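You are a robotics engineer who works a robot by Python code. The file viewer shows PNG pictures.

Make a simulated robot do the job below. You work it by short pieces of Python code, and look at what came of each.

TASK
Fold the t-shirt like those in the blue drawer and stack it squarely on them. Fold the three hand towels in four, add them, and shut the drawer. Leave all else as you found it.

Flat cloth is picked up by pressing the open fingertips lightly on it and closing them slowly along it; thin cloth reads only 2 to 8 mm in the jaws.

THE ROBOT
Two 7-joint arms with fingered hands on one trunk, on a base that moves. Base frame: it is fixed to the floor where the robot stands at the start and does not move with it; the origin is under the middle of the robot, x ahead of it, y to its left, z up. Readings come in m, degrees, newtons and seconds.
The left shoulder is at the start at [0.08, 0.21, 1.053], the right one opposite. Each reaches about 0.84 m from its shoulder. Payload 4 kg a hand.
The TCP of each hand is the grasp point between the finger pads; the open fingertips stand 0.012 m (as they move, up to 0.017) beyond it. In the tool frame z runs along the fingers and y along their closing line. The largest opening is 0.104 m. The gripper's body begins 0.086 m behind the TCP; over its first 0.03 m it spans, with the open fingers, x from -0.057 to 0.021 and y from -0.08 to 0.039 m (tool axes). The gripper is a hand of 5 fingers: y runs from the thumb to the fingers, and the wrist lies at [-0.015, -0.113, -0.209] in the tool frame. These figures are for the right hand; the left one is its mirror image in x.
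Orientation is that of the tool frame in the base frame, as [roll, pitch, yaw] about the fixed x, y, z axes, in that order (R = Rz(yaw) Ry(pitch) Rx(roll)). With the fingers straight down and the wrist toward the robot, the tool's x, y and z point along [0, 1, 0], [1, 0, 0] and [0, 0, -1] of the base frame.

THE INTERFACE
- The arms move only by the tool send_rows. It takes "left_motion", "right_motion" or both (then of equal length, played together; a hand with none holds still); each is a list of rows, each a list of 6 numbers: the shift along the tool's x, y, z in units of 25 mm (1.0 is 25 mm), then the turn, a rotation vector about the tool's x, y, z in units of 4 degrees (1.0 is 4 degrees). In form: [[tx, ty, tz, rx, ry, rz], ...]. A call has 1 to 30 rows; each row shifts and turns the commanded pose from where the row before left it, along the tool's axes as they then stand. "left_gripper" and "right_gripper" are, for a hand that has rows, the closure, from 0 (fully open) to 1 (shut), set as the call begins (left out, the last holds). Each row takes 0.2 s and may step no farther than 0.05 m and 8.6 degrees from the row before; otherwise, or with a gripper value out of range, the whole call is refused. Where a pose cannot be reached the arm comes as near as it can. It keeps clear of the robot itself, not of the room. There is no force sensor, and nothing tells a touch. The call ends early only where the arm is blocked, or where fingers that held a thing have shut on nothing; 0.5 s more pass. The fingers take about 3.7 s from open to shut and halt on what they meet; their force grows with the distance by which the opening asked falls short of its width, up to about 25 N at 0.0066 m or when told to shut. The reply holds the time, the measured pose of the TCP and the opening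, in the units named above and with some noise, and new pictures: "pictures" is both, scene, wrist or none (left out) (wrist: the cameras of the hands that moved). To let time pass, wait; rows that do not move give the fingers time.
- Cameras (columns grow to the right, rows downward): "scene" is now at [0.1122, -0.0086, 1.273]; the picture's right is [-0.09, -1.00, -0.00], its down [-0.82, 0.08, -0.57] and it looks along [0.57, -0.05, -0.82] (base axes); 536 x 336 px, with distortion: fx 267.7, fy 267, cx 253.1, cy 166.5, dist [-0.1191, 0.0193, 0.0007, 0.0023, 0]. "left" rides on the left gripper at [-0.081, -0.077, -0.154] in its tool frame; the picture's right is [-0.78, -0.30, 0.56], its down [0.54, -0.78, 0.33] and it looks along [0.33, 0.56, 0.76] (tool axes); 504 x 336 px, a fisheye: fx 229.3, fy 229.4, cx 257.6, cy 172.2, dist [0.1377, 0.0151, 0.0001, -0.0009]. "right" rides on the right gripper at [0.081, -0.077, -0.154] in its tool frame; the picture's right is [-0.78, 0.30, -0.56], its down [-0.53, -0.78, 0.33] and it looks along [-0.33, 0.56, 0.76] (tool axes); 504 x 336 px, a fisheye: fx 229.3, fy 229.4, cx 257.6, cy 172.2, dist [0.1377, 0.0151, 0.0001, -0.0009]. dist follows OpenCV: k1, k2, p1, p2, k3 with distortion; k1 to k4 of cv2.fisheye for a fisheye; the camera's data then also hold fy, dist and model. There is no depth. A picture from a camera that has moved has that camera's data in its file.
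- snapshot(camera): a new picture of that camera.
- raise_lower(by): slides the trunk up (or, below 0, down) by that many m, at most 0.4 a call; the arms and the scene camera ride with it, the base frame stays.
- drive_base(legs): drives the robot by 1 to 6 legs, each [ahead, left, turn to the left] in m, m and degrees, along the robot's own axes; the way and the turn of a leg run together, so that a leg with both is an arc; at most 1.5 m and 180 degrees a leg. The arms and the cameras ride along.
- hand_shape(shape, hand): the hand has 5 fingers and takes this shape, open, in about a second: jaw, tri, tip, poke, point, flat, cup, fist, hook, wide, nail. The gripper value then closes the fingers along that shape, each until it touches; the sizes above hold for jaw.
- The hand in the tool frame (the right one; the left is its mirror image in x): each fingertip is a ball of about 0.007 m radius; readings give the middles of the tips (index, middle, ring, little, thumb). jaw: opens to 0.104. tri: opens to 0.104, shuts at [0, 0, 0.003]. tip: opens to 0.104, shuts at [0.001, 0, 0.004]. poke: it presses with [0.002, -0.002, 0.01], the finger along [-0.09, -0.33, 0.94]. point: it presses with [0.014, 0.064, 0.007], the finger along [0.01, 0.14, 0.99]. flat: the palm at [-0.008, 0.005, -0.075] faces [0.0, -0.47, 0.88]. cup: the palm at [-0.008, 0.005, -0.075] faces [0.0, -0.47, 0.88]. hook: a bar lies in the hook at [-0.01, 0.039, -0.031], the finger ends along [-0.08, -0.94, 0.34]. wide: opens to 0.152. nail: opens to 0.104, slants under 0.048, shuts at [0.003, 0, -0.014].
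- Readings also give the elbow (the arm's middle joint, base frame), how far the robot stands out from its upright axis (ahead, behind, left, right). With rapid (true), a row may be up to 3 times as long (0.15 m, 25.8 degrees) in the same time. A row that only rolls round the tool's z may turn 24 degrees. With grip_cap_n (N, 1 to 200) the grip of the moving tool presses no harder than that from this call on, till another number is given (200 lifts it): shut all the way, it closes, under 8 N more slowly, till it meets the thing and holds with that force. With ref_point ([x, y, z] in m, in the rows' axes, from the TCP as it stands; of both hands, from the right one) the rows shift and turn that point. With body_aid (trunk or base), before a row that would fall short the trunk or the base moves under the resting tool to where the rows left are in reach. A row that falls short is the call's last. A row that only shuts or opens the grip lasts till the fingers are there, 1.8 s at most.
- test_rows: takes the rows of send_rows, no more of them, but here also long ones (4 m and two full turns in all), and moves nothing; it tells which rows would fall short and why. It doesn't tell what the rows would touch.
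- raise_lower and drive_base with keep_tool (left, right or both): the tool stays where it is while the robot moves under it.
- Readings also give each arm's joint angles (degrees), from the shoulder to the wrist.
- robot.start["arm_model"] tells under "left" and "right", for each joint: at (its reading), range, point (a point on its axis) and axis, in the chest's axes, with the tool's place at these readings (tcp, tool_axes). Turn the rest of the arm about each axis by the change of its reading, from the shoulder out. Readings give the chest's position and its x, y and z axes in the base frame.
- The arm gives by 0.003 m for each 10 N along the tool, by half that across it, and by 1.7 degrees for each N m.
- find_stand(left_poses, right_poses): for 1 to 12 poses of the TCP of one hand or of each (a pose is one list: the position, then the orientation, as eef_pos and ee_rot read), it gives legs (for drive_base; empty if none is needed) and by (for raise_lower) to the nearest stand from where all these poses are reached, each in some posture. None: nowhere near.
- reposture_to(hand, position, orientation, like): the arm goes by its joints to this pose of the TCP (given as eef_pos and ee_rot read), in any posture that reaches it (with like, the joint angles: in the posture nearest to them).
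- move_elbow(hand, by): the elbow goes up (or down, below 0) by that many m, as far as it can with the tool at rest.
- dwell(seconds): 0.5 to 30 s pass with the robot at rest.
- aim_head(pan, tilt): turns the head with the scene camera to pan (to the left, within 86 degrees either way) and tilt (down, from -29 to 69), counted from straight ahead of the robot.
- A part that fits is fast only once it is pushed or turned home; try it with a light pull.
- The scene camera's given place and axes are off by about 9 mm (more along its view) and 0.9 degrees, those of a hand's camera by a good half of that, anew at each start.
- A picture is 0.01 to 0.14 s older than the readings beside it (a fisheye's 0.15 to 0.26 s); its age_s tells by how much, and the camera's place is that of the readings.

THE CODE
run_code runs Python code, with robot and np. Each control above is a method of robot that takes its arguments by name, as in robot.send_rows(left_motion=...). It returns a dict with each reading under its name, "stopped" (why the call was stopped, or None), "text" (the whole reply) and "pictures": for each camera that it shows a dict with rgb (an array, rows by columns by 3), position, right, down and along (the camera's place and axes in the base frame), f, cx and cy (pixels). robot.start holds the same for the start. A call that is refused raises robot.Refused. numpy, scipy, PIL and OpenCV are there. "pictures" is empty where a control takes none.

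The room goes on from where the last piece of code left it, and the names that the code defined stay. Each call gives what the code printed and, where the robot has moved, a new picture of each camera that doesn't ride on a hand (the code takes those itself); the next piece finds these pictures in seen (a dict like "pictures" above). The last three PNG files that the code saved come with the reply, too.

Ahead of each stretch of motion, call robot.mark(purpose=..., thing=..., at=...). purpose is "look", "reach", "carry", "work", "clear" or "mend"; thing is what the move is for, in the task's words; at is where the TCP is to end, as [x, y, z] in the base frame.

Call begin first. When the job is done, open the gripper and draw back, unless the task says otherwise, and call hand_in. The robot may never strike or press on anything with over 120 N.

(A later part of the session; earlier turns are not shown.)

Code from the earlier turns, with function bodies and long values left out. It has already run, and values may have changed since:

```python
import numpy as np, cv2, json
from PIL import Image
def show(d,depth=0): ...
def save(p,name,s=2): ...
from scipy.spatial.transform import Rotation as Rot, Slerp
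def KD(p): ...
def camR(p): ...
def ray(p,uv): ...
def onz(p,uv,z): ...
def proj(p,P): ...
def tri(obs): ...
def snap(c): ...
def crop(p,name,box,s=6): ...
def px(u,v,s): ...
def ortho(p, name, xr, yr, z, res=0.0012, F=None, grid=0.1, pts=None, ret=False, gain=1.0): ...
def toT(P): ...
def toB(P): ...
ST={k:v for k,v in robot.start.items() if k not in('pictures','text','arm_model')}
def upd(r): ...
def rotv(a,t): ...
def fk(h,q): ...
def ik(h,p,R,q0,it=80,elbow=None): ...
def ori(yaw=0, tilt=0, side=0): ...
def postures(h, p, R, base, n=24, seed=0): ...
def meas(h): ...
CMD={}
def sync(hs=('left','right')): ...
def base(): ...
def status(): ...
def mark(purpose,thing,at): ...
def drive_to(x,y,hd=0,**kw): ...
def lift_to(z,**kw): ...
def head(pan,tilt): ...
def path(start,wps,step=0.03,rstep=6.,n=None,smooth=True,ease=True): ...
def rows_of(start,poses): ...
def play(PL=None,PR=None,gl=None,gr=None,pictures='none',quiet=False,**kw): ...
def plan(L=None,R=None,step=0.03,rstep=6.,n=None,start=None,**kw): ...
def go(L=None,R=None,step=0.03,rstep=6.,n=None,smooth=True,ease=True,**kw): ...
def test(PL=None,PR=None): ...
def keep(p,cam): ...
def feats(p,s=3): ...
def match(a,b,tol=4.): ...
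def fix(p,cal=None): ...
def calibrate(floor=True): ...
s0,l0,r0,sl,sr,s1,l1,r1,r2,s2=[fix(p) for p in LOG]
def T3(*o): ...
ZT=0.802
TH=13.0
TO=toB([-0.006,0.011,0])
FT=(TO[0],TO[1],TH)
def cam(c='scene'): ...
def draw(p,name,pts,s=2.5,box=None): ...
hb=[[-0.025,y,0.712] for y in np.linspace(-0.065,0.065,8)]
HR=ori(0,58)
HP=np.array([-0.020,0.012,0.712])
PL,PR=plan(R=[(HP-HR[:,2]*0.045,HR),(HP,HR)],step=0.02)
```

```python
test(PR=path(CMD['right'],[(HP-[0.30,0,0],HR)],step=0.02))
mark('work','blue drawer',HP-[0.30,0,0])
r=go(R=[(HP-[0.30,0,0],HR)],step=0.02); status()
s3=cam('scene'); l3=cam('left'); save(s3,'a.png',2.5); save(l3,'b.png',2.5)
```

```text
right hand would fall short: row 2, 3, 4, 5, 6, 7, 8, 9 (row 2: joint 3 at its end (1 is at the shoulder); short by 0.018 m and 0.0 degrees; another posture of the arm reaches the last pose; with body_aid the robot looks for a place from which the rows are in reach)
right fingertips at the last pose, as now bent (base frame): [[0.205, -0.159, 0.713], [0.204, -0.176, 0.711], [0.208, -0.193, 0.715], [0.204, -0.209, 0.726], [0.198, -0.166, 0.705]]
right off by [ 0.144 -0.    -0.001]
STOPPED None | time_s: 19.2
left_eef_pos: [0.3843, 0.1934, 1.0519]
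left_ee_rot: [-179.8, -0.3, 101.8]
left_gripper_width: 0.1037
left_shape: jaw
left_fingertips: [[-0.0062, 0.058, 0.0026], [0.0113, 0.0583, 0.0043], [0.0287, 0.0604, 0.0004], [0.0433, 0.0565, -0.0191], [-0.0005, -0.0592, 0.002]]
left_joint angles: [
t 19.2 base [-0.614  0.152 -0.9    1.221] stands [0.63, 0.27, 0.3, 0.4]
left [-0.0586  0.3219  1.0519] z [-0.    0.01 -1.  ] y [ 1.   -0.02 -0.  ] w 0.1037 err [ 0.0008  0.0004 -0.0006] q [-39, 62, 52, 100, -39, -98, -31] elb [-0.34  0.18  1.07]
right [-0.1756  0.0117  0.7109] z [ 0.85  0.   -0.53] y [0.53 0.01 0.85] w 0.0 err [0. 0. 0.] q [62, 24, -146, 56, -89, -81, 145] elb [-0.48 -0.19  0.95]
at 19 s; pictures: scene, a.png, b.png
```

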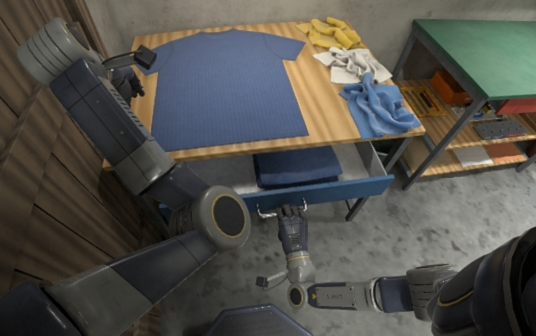

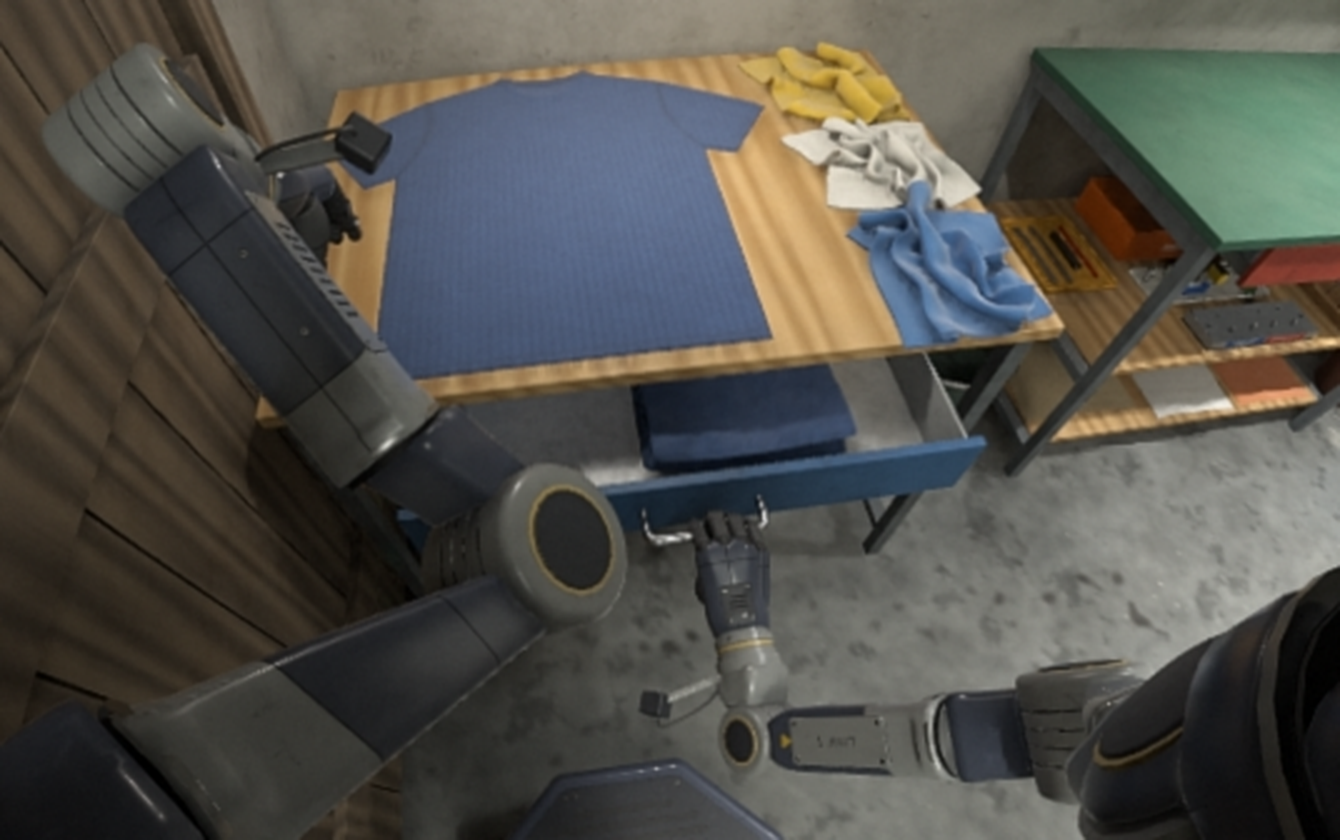

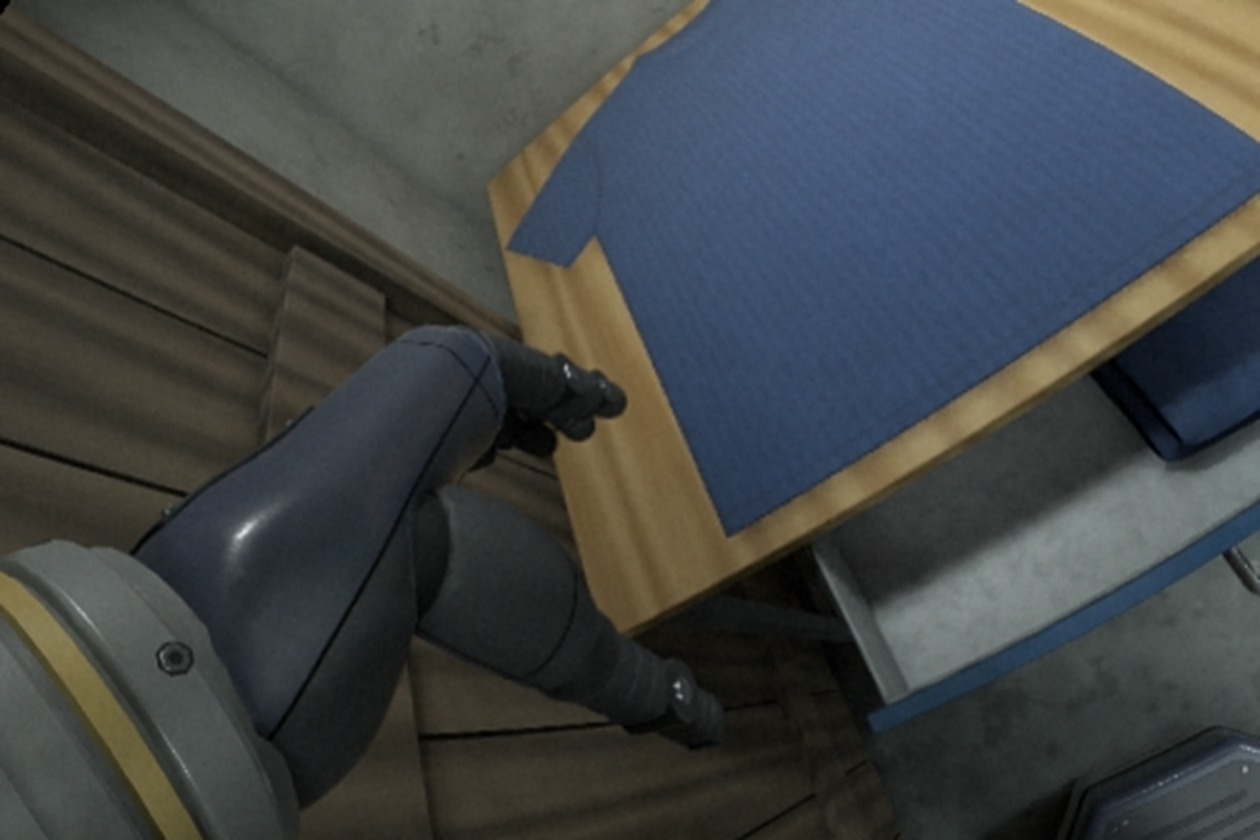

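```python
def ok(PL=None,PR=None):
    a={}
    for h,P in(('left',PL),('right',PR)):
        if P is not None:
            if len(P)>30: P=[P[i] for i in np.linspace(0,len(P)-1,30).round().astype(int)]
            a[h+'_motion']=rows_of(CMD[h],P)
    t=robot.test_rows(**a)['text']
    if 'fall short' in t or 'every row is in reach' not in t: print('NOT OK:',t.split('fingertips')[0][:700]); return False
    return True
def go(L=None,R=None,step=0.03,rstep=6.,n=None,smooth=True,ease=True,force=False,**kw):
    P=plan(L,R,step,rstep,n,smooth=smooth,ease=ease)
    if not ok(*P) and not force: raise RuntimeError('out of reach')
    r=play(*P,**kw)
    if r['bad'] and not force: status(); raise RuntimeError('stopped')
    return r
b=base(); mark('work','blue drawer',HP-[0.33,0,0])
r=drive_to(b[0]-0.175,b[1],b[2]); status()
s4=cam('scene'); l4=cam('left'); save(s4,'a.png',2.5); save(l4,'b.png',2.5)
```

```text
t 21.2 base [-0.787  0.153 -1.1    1.221] stands [0.63, 0.27, 0.3, 0.4]
left [-0.2334  0.323   1.0523] z [-0.    0.01 -1.  ] y [ 1.   -0.02 -0.  ] w 0.1037 err [0. 0. 0.] q [-39, 62, 52, 100, -39, -98, -31] elb [-0.51  0.18  1.07]
right [-0.3528  0.0135  0.7111] z [ 0.85  0.   -0.53] y [0.53 0.01 0.85] w 0.0 err [0. 0. 0.] q [62, 24, -147, 56, -89, -82, 145] elb [-0.66 -0.19  0.95]
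at 21 s; pictures: scene, a.png, b.png
```

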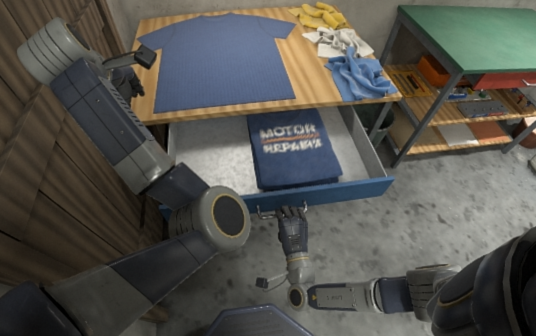

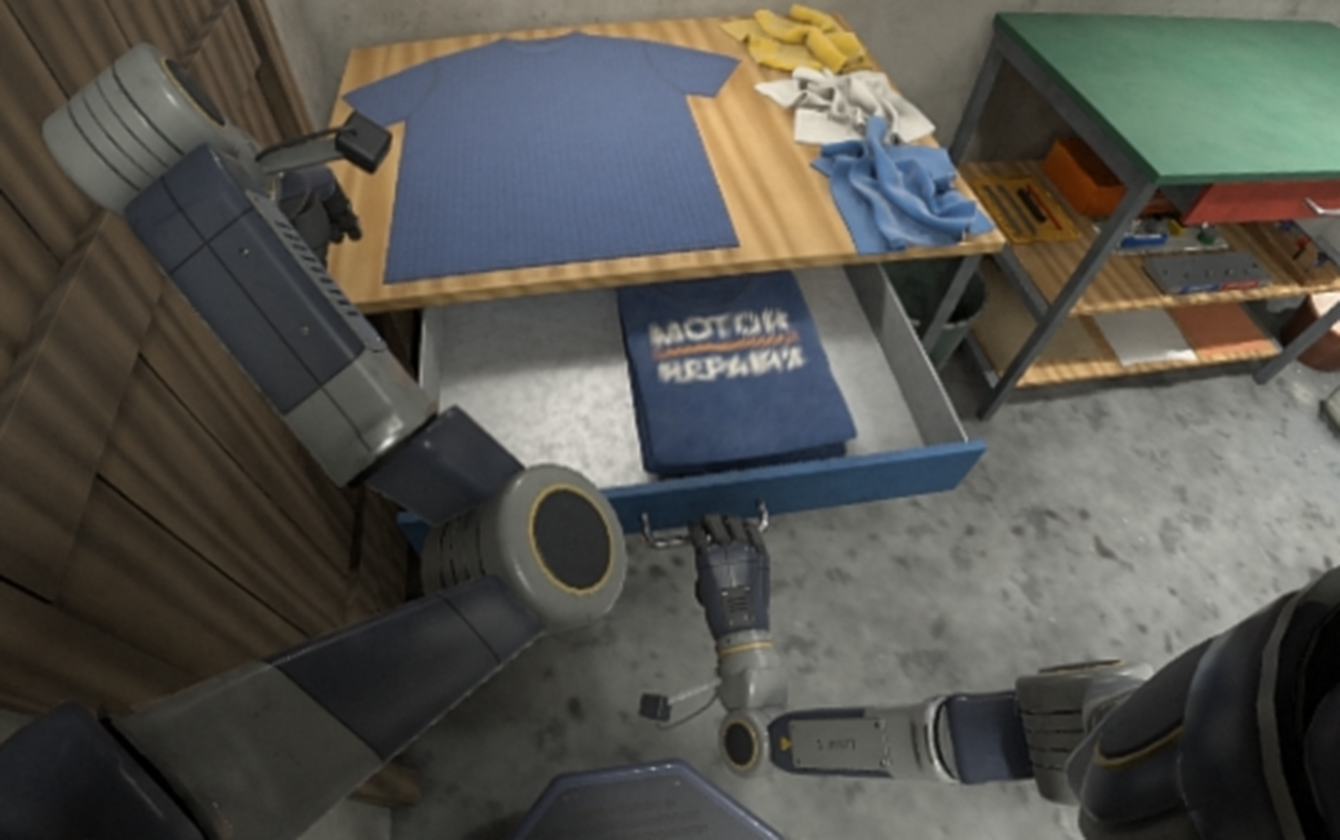

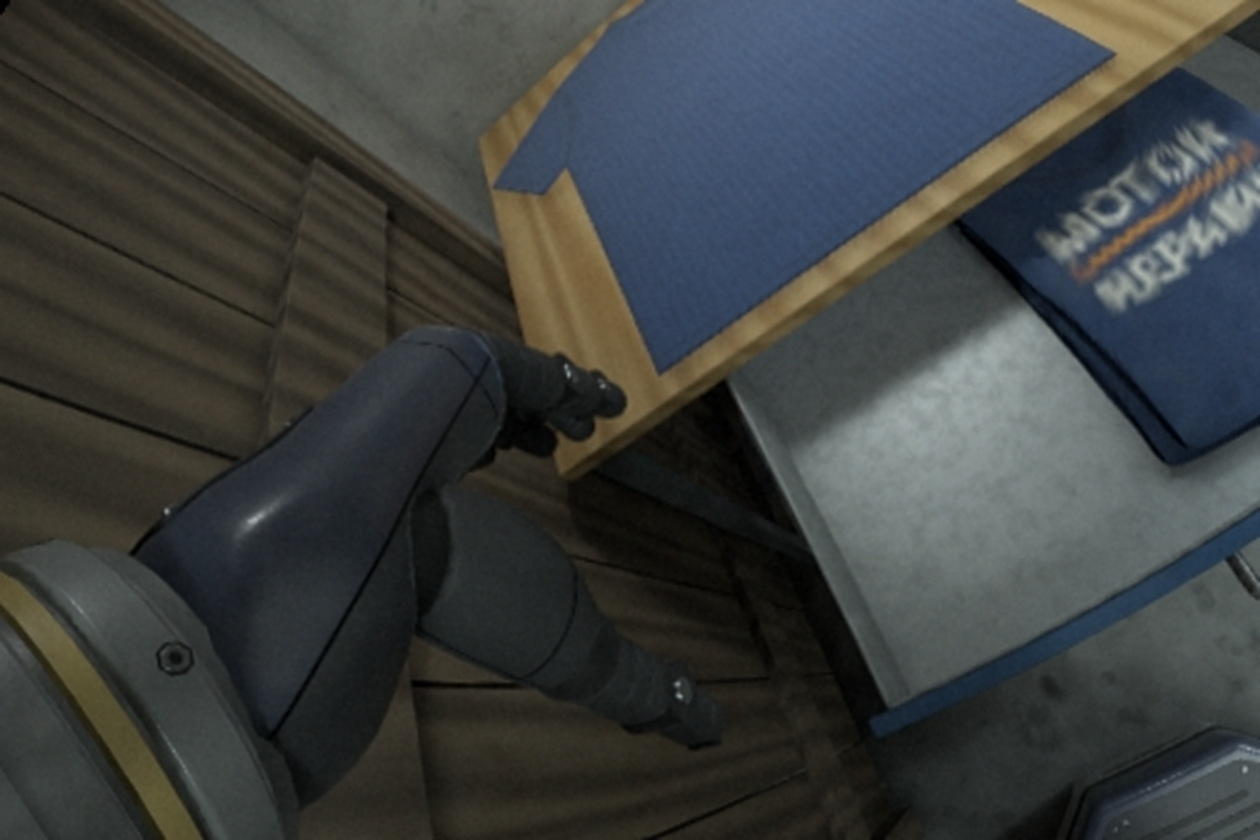

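```python
def cropg(p,name,box,s=6,g=1.6):
    im=cv2.resize(p['rgb'][box[1]:box[3],box[0]:box[2]],None,fx=s,fy=s,interpolation=cv2.INTER_CUBIC); Image.fromarray((255*(im/255.)**(1/g)).astype(np.uint8)).save(name)
def avg(c,n=6):
    ps=[snap(c) for i in range(n)]; p=dict(ps[-1]); p['rgb']=np.mean([q['rgb'] for q in ps],0).round().astype(np.uint8); return fix(keep(p,c))
s4=avg('scene'); l4=avg('left')
cropg(s4,'a.png',(230,95,370,205),9); cropg(l4,'b.png',(370,10,504,200),6,1.8)
m=match(s4,l4,2)
for u,v,X in m:
    X=toT(X)
    if -0.33<X[0]<0.1 and -0.25<X[1]<0.35 and 0.6<X[2]<0.78: print(X.round(3))
```

```text
[-0.012  0.33   0.75 ]
[-0.068  0.027  0.714]
[-0.07   0.007  0.714]
[-0.113  0.01   0.714]
[-0.09   0.002  0.712]
[-0.09   0.002  0.712]
[-0.066 -0.008  0.712]
[-0.03  -0.015  0.712]
[-0.127 -0.005  0.711]
[-0.025 -0.025  0.714]
[-0.025 -0.025  0.714]
[-0.031 -0.034  0.712]
[-0.065 -0.028  0.713]
[-0.025 -0.053  0.713]
[-0.126 -0.036  0.709]
[-0.118 -0.04   0.712]
[-0.066 -0.051  0.712]
[-0.03  -0.062  0.712]
[-0.052 -0.058  0.712]
[-0.052 -0.058  0.712]
[-0.036 -0.073  0.709]
[-0.026 -0.085  0.71 ]
[-0.037 -0.095  0.711]
[-0.063 -0.097  0.711]
[-0.1   -0.09   0.706]
[-0.079 -0.114  0.714]
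[-0.053 -0.131  0.713]
[-0.088 -0.126  0.71 ]
[-0.101 -0.131  0.711]
[-0.017 -0.161  0.71 ]
[-0.053 -0.151  0.713]
[-0.053 -0.151  0.713]
[-0.077 -0.145  0.712]
[-0.063 -0.161  0.713]
[-0.076 -0.161  0.712]
[-0.022 -0.181  0.712]
[-0.041 -0.187  0.71 ]
[-0.063 -0.197  0.626]
at 21 s; pictures: a.png, b.png
```

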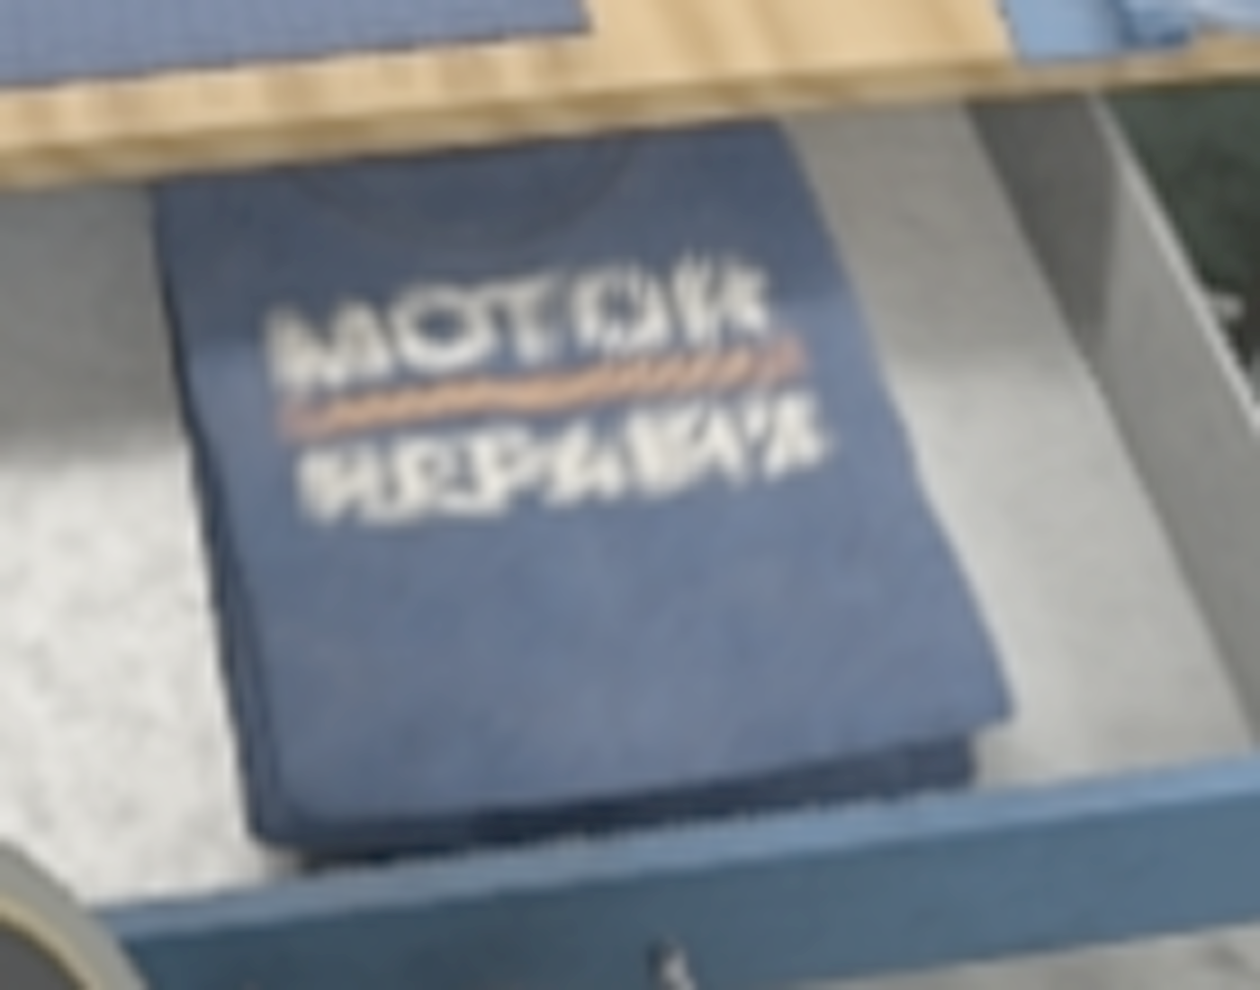

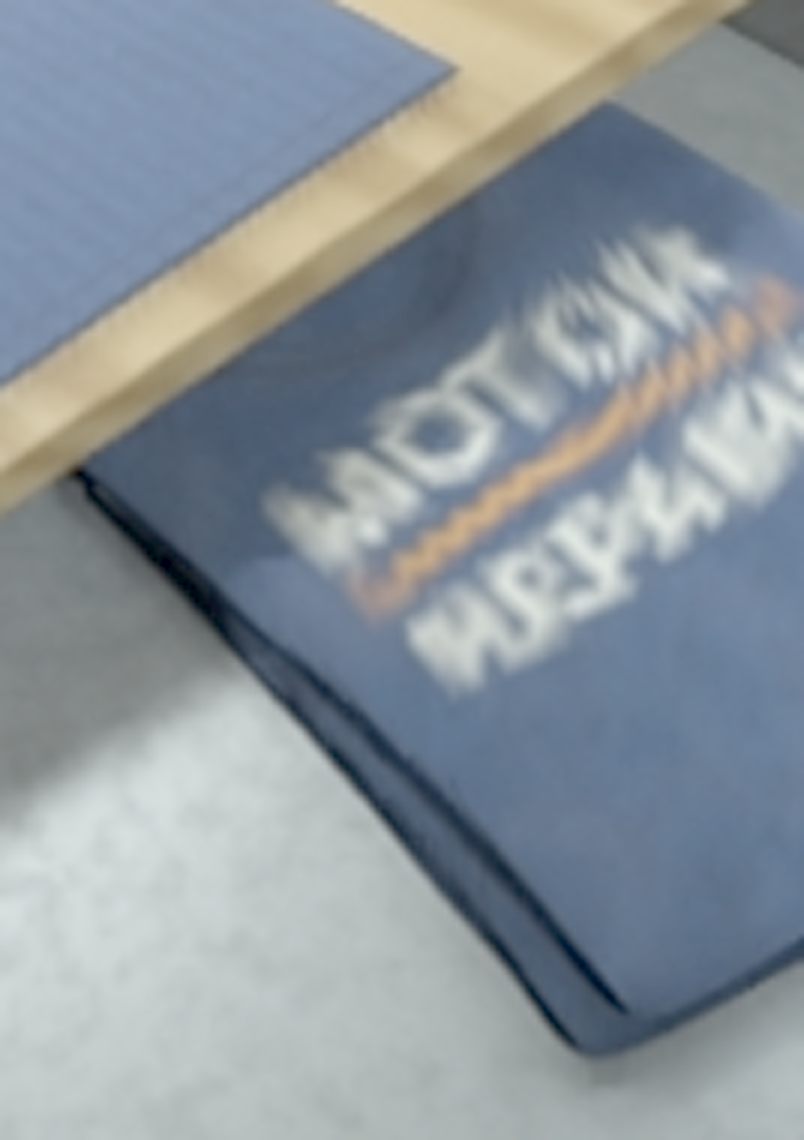

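```python
ortho(s4,'a.png',(-0.4,0.2),(-0.4,0.4),0.712,F=FT,res=0.0007,grid=0.05,gain=1.5)
ortho(l4,'b.png',(-0.4,0.2),(-0.4,0.4),0.712,F=FT,res=0.0007,grid=0.05,gain=1.7)
```

```text
at 21 s; pictures: a.png, b.png
```

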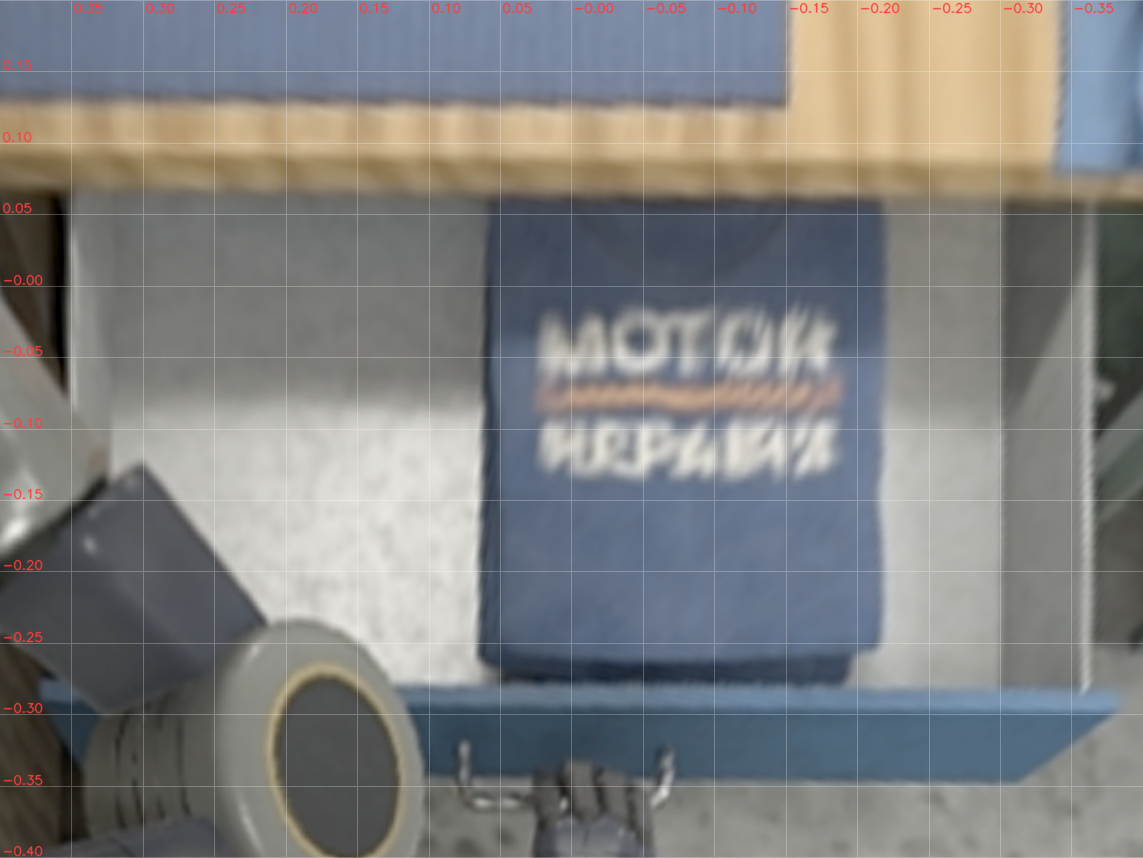

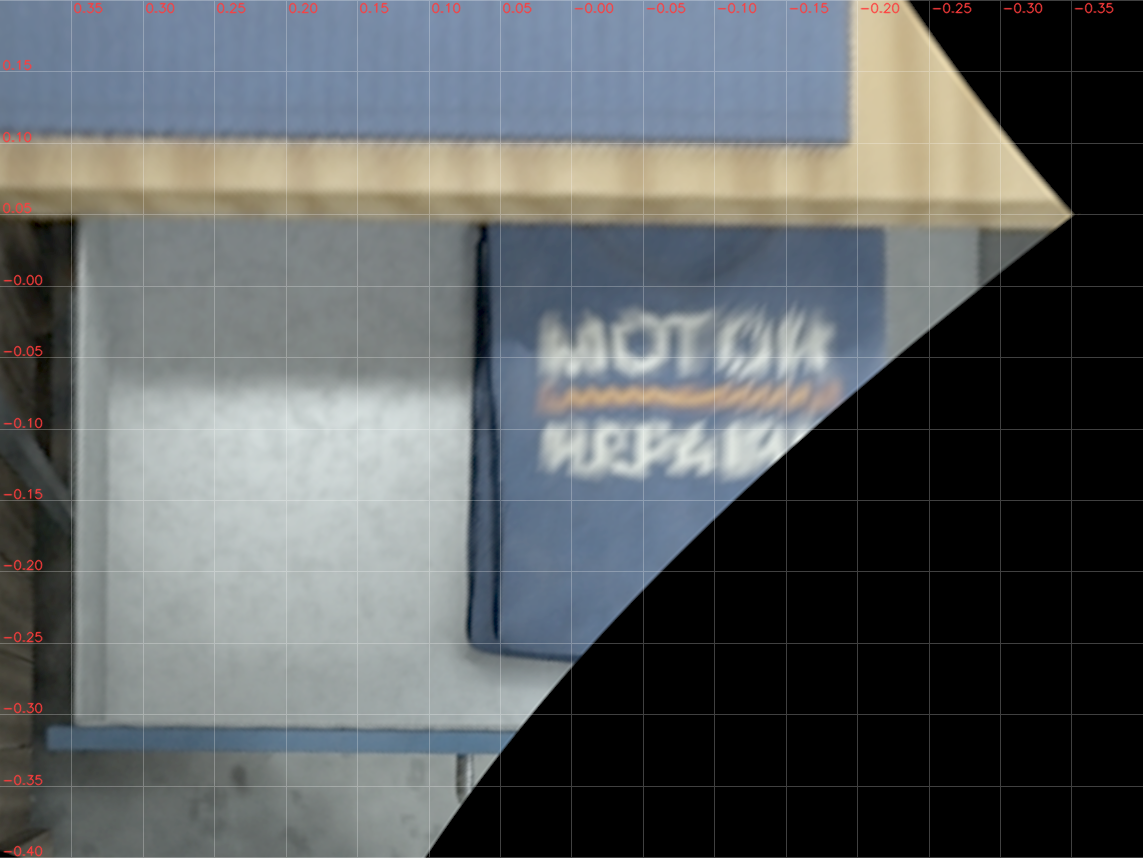

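```python
b=base(); mark('work','blue drawer',HP-[0.40,0,0])
r=drive_to(b[0]-0.07,b[1],b[2]); status(); print(ST['right_fingertips'])
s5=avg('scene'); l5=avg('left')
ortho(s5,'a.png',(-0.45,0.15),(-0.4,0.4),0.712,F=FT,res=0.0007,grid=0.05,gain=1.5)
ortho(l5,'b.png',(-0.45,0.15),(-0.4,0.4),0.712,F=FT,res=0.0007,grid=0.05,gain=1.7)
```

```text
STOPPED stopped in leg 1: the robot was blocked (the scanner: something stands in the base's way); the commanded pose is now the measured one
t 24.5 base [-0.832  0.147 -0.8    1.221] stands [0.63, 0.27, 0.3, 0.4]
left [-0.2758  0.3235  1.0524] z [-0.    0.01 -1.  ] y [ 1.   -0.02 -0.  ] w 0.1037 err [0. 0. 0.] q [-39, 62, 52, 100, -39, -98, -31] elb [-0.56  0.18  1.07]
right [-0.39    0.0137  0.711 ] z [ 0.85  0.   -0.53] y [0.53 0.01 0.85] w 0.0 err [0. 0. 0.] q [61, 24, -145, 55, -89, -81, 145] elb [-0.7  -0.19  0.95]
[[0.007, 0.0053, 0.0048], [-0.0094, 0.0005, 0.0011], [-0.0271, 0.0033, 0.0001], [-0.0418, 0.0108, -0.0121], [0.001, -0.0057, 0.0022]]
at 25 s; pictures: scene, a.png, b.png
```

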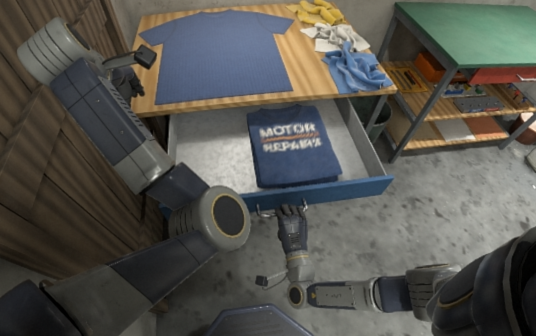

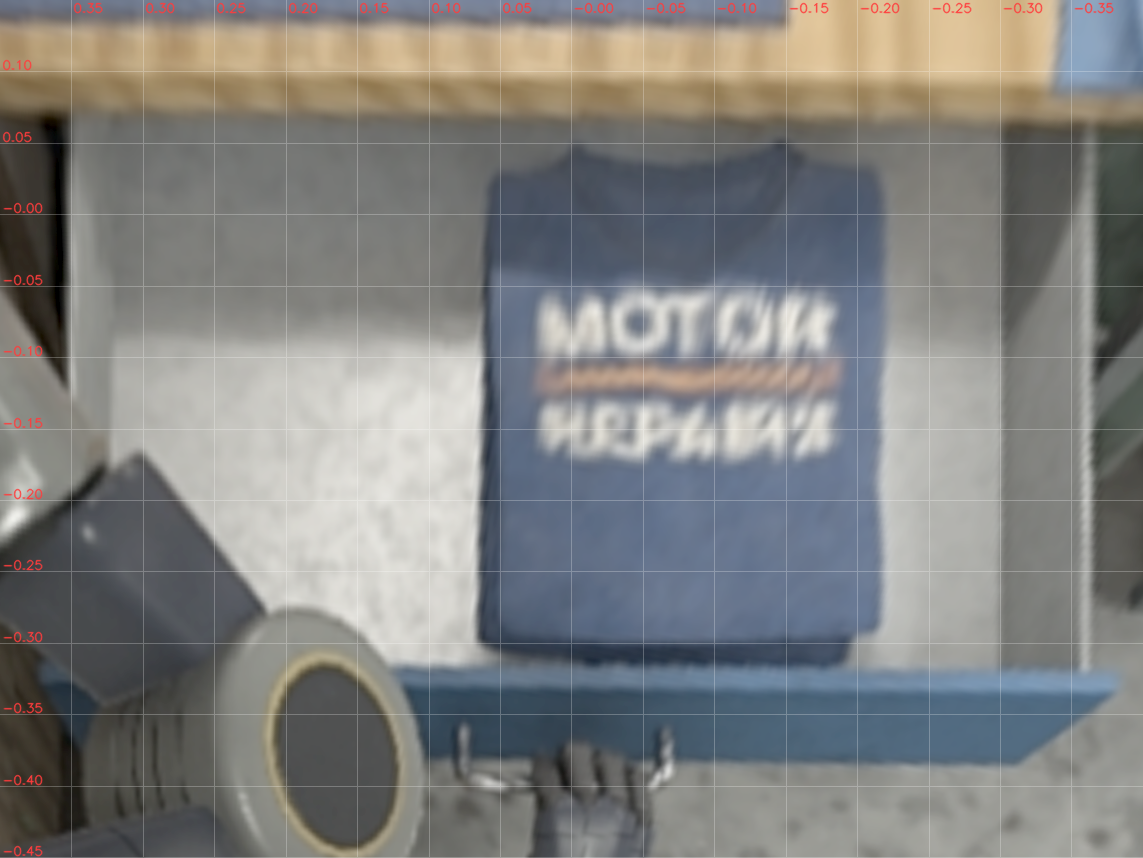

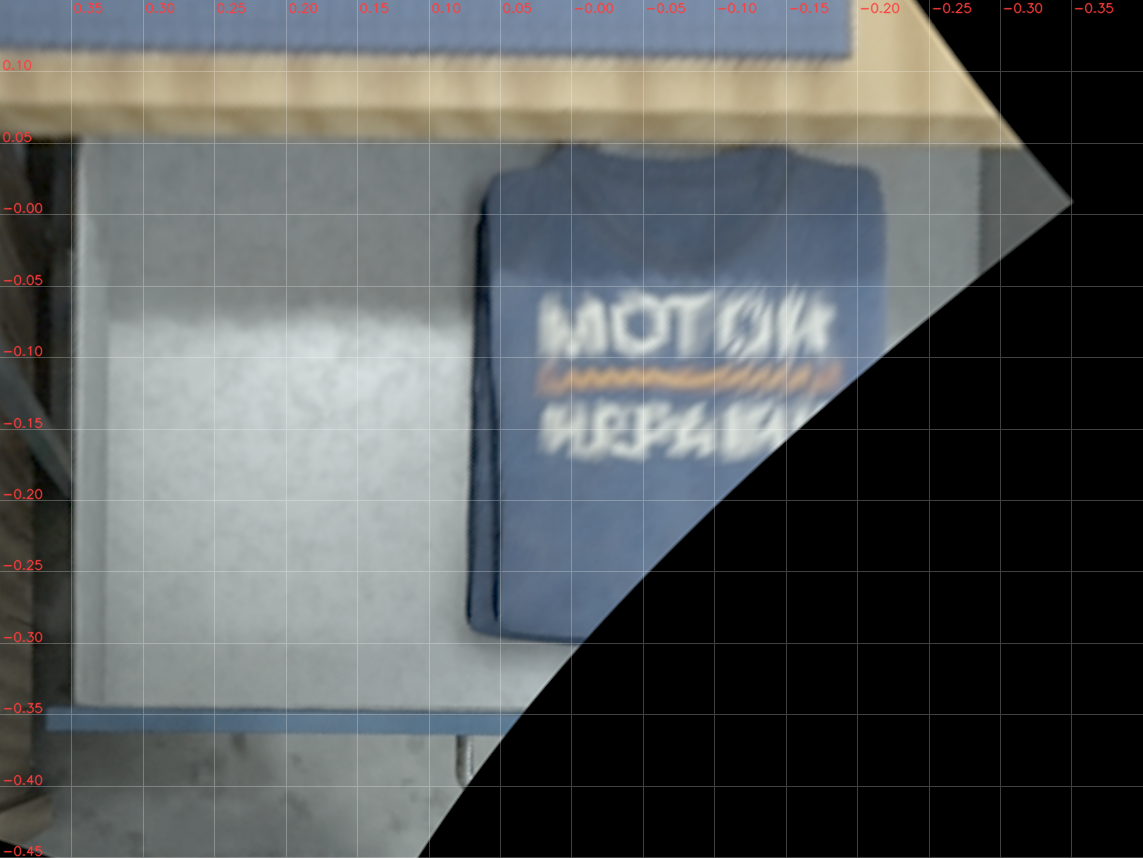

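```python
mark('look','floor beside and behind the base',[-1.0,0.2,0.0])
a=fix(keep(head(86,60),'scene')); save(a,'a.png',2)
b_=fix(keep(head(-86,58),'scene')); save(b_,'b.png',2)
c_=fix(keep(head(0,69),'scene')); save(c_,'c.png',2)
```

```text
at 32 s; pictures: scene, a.png, b.png, c.png
```

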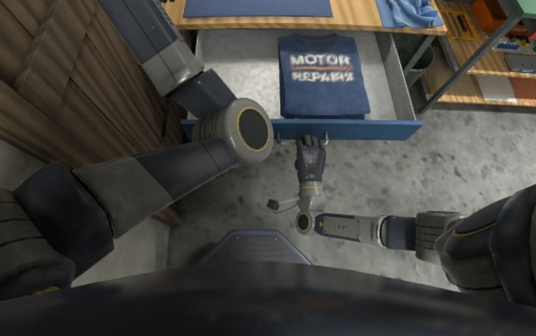

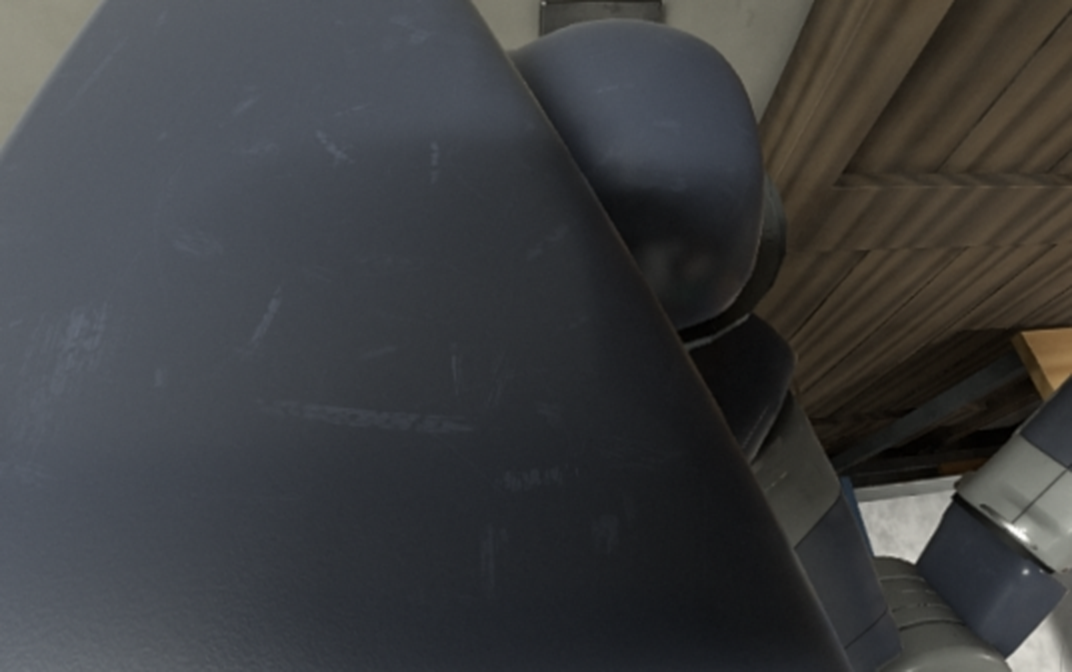

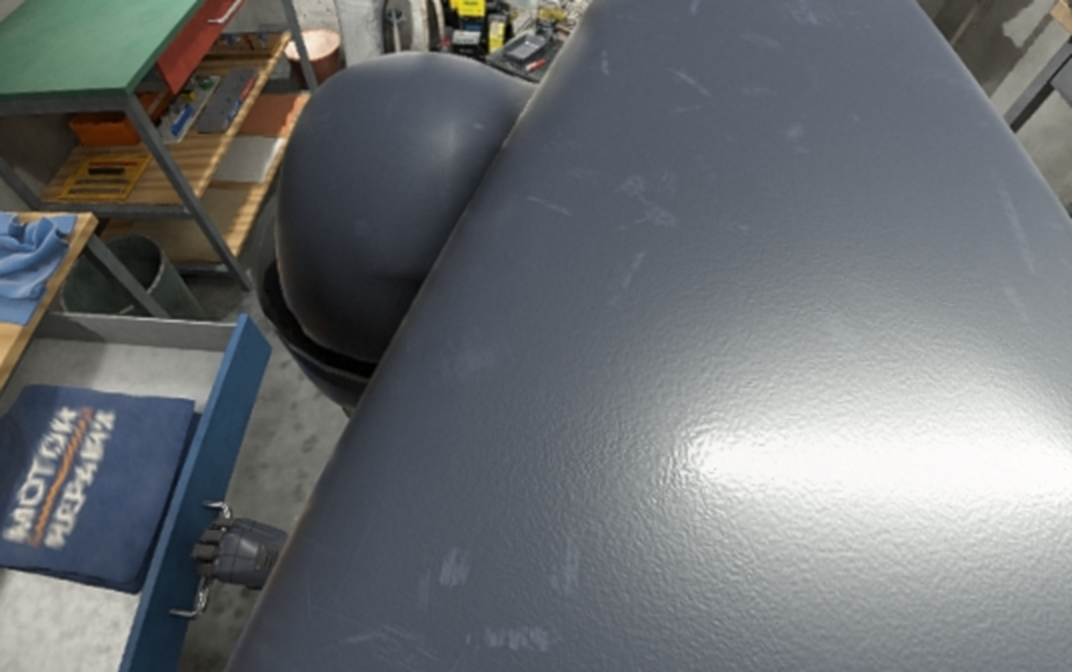

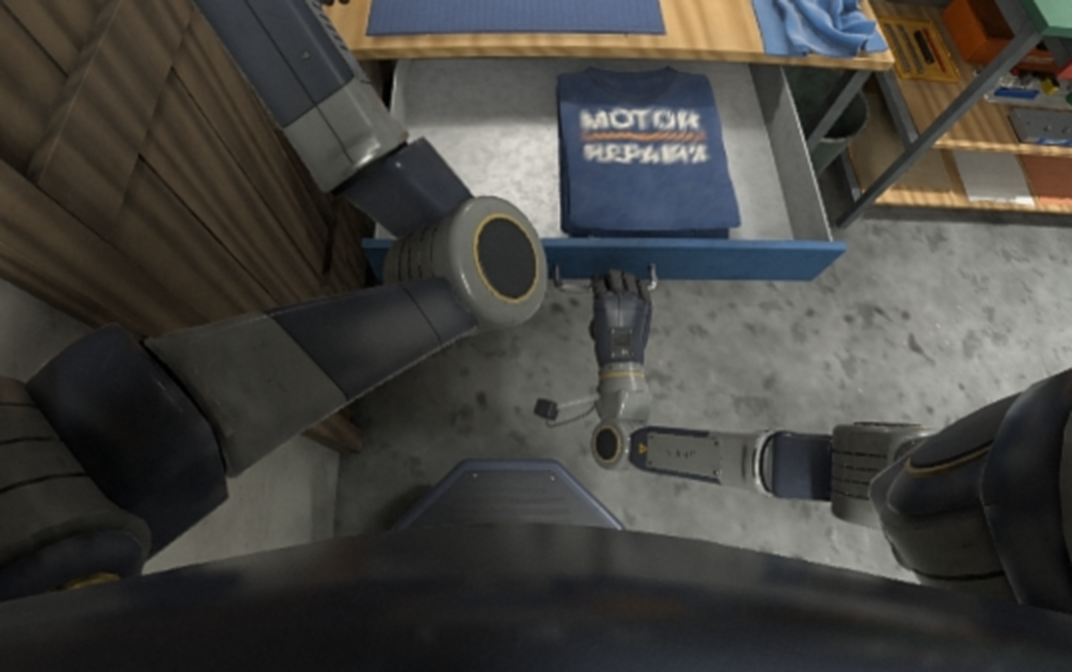

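```python
b=base(); mark('work','blue drawer',HP)
r=drive_to(b[0]+0.225,b[1]+0.004,b[2]); status()
p,R=CMD['right']
r=go(R=[([HP[0],p[1],p[2]],R)],step=0.02); status()
save(cam('right'),'a.png',2)
```

```text
t 40.4 base [-0.601  0.152 -0.2    1.221] stands [0.63, 0.27, 0.3, 0.4]
left [-0.0516  0.3311  1.0528] z [-0.    0.01 -1.  ] y [ 1.   -0.01 -0.  ] w 0.1037 err [0. 0. 0.] q [-39, 62, 52, 100, -39, -98, -31] elb [-0.33  0.19  1.07]
right [-0.1653  0.0164  0.7072] z [ 0.85  0.   -0.52] y [0.52 0.01 0.85] w 0.0 err [0. 0. 0.] q [61, 24, -146, 54, -89, -82, 146] elb [-0.47 -0.18  0.95]
t 42.6 base [-0.601  0.152 -0.2    1.221] stands [0.62, 0.27, 0.3, 0.34]
left [-0.0521  0.332   1.0527] z [-0.    0.01 -1.  ] y [ 1.   -0.01 -0.  ] w 0.1037 err [-0.0004  0.0009 -0.0001] q [-39, 62, 52, 100, -39, -98, -31] elb [-0.33  0.19  1.07]
right [-0.0248  0.0162  0.7066] z [ 0.86  0.   -0.52] y [0.52 0.01 0.86] w 0.0 err [-0.0048 -0.0002 -0.0006] q [20, 28, -104, 30, -87, -68, 158] elb [-0.4  -0.12  0.96]
at 43 s; pictures: scene, a.png
```

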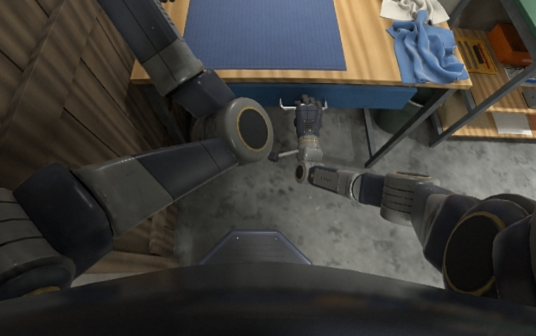

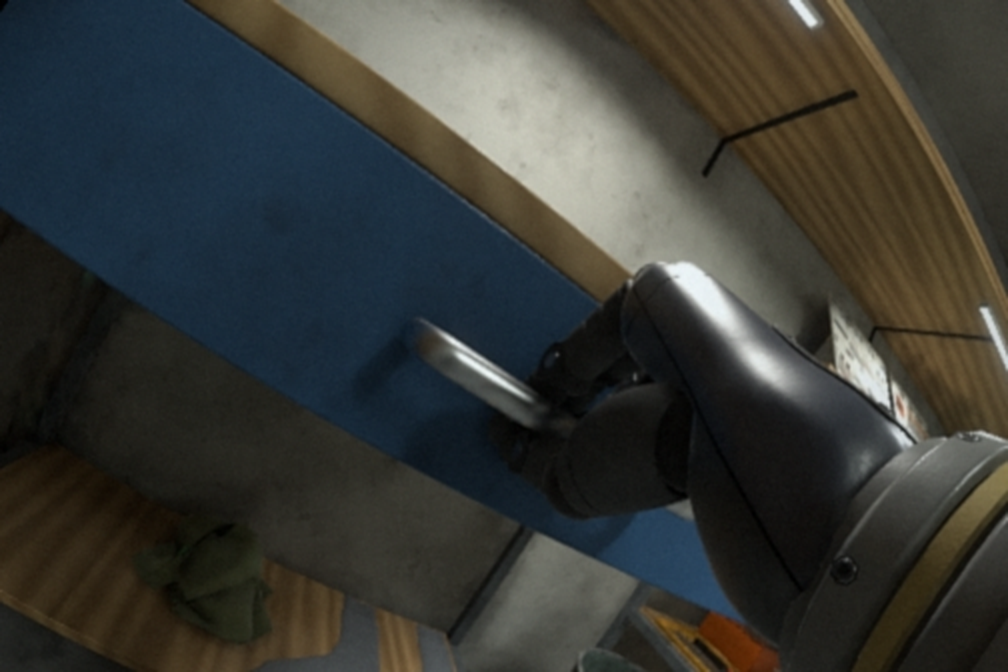

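```python
p,R=CMD['right']
r=go(R=[([-0.002,p[1],0.712],R)],n=3); status(); print(ST['right_fingertips'])
r_=cam('right'); save(r_,'a.png',2)
l_=cam('left'); ortho(l_,'b.png',(-0.15,0.15),(-0.1,0.45),0.765,F=FT,res=0.0005,grid=0.05,gain=1.5)
```

```text
t 43.5 base [-0.601  0.152 -0.2    1.221] stands [0.63, 0.27, 0.3, 0.33]
left [-0.0514  0.3319  1.0526] z [-0.    0.01 -1.  ] y [ 1.   -0.01 -0.  ] w 0.1037 err [ 0.0003  0.0008 -0.0002] q [-39, 62, 52, 100, -39, -98, -31] elb [-0.33  0.19  1.07]
right [-0.0076  0.0161  0.7073] z [ 0.85  0.01 -0.52] y [0.52 0.01 0.85] w 0.0 err [-0.0056 -0.0003 -0.0047] q [16, 29, -101, 27, -86, -67, 159] elb [-0.39 -0.12  0.96]
[[0.0068, -0.0007, 0.0028], [-0.0103, -0.0012, 0.0011], [-0.0261, 0.0002, -0.0022], [-0.0419, 0.0083, -0.0129], [-0.0023, -0.0046, 0.0011]]
at 44 s; pictures: scene, a.png, b.png
```

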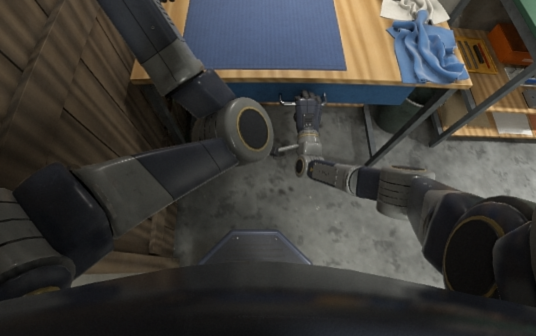

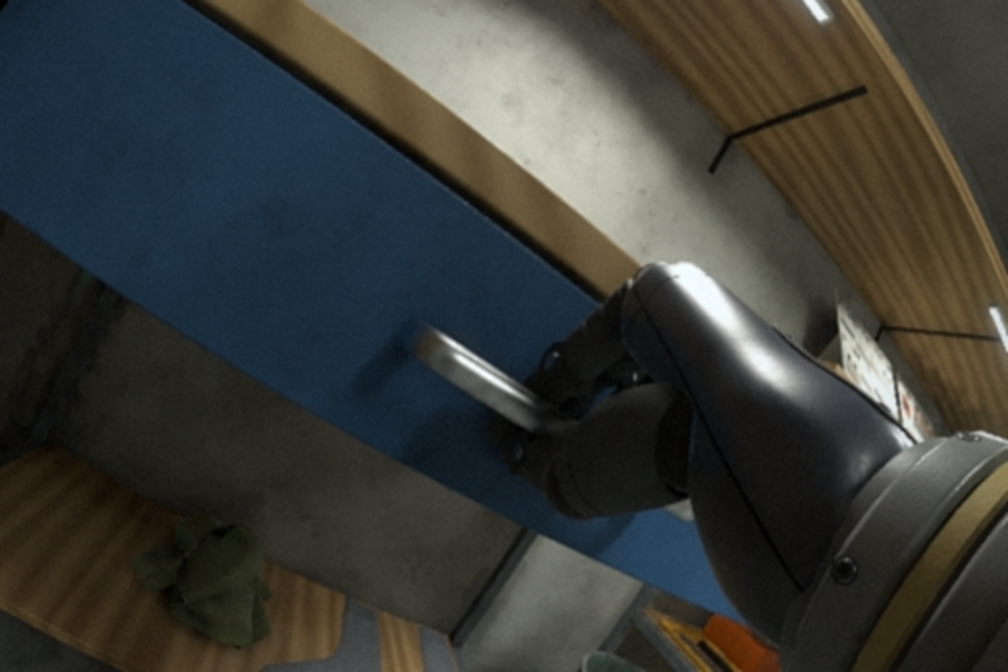

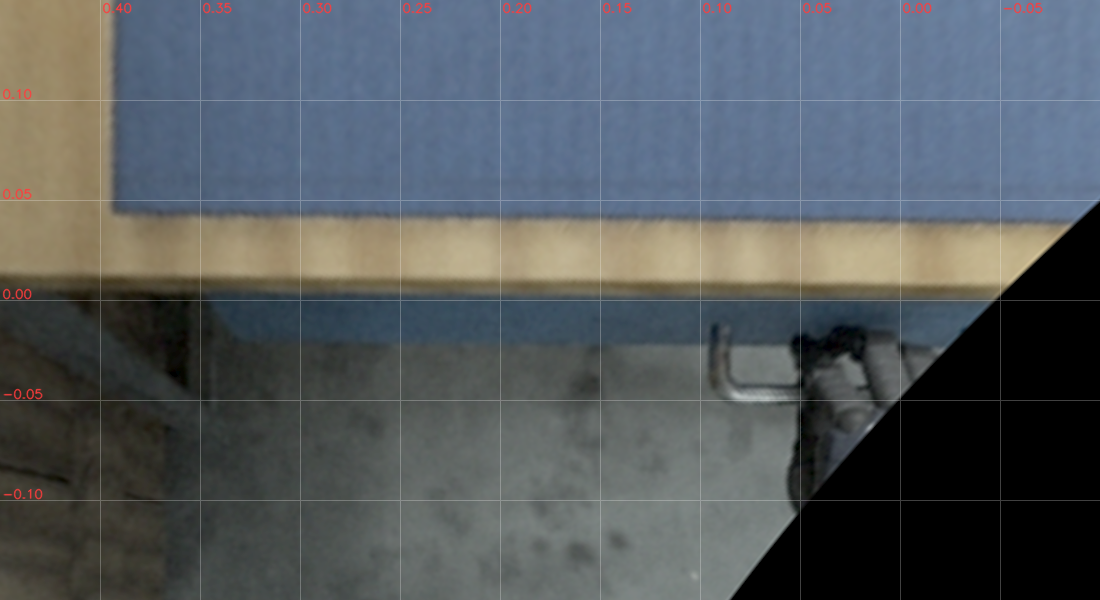

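```python
mark('clear','blue drawer handle',[-0.10,0.0,0.77])
sync(['right'])
r=play(PR=path(CMD['right'],[([-0.018,0.015,0.712],HR)],n=5),gr=0.62); print(ST['right_gripper_width'],ST['right_fingertips'])
r=go(R=[([-0.06,0.012,0.74],HR),([-0.11,-0.03,0.83],ori(10,35)),([-0.08,-0.12,0.93],ori(20,15))],step=0.035,rstep=7,gr=0.5); status(); print(ST['right_fingertips'])
```

```text
0.0435 [[0.0053, 0.028, 0.0034], [-0.0101, 0.0297, 0.003], [-0.0264, 0.0273, -0.0003], [-0.0421, 0.029, -0.0115], [0.0009, -0.0278, 0.003]]
t 48.2 base [-0.601  0.152 -0.2    1.22 ] stands [0.63, 0.27, 0.3, 0.56]
left [-0.0515  0.332   1.0524] z [-0.    0.01 -1.  ] y [ 1.   -0.01 -0.  ] w 0.1037 err [ 0.0001  0.0009 -0.0004] q [-39, 62, 52, 100, -39, -98, -31] elb [-0.33  0.19  1.07]
right [-0.074  -0.1187  0.936 ] z [ 0.25  0.08 -0.97] y [0.91 0.33 0.26] w 0.0535 err [0.006  0.0013 0.006 ] q [65, 102, -126, 103, 14, -10, 87] elb [-0.42 -0.33  1.29]
[[0.006, 0.033, 0.0042], [-0.0113, 0.0336, 0.0033], [-0.0264, 0.033, 0.0003], [-0.0436, 0.036, -0.0132], [-0.0005, -0.0336, 0.0033]]
at 48 s; pictures: scene
```

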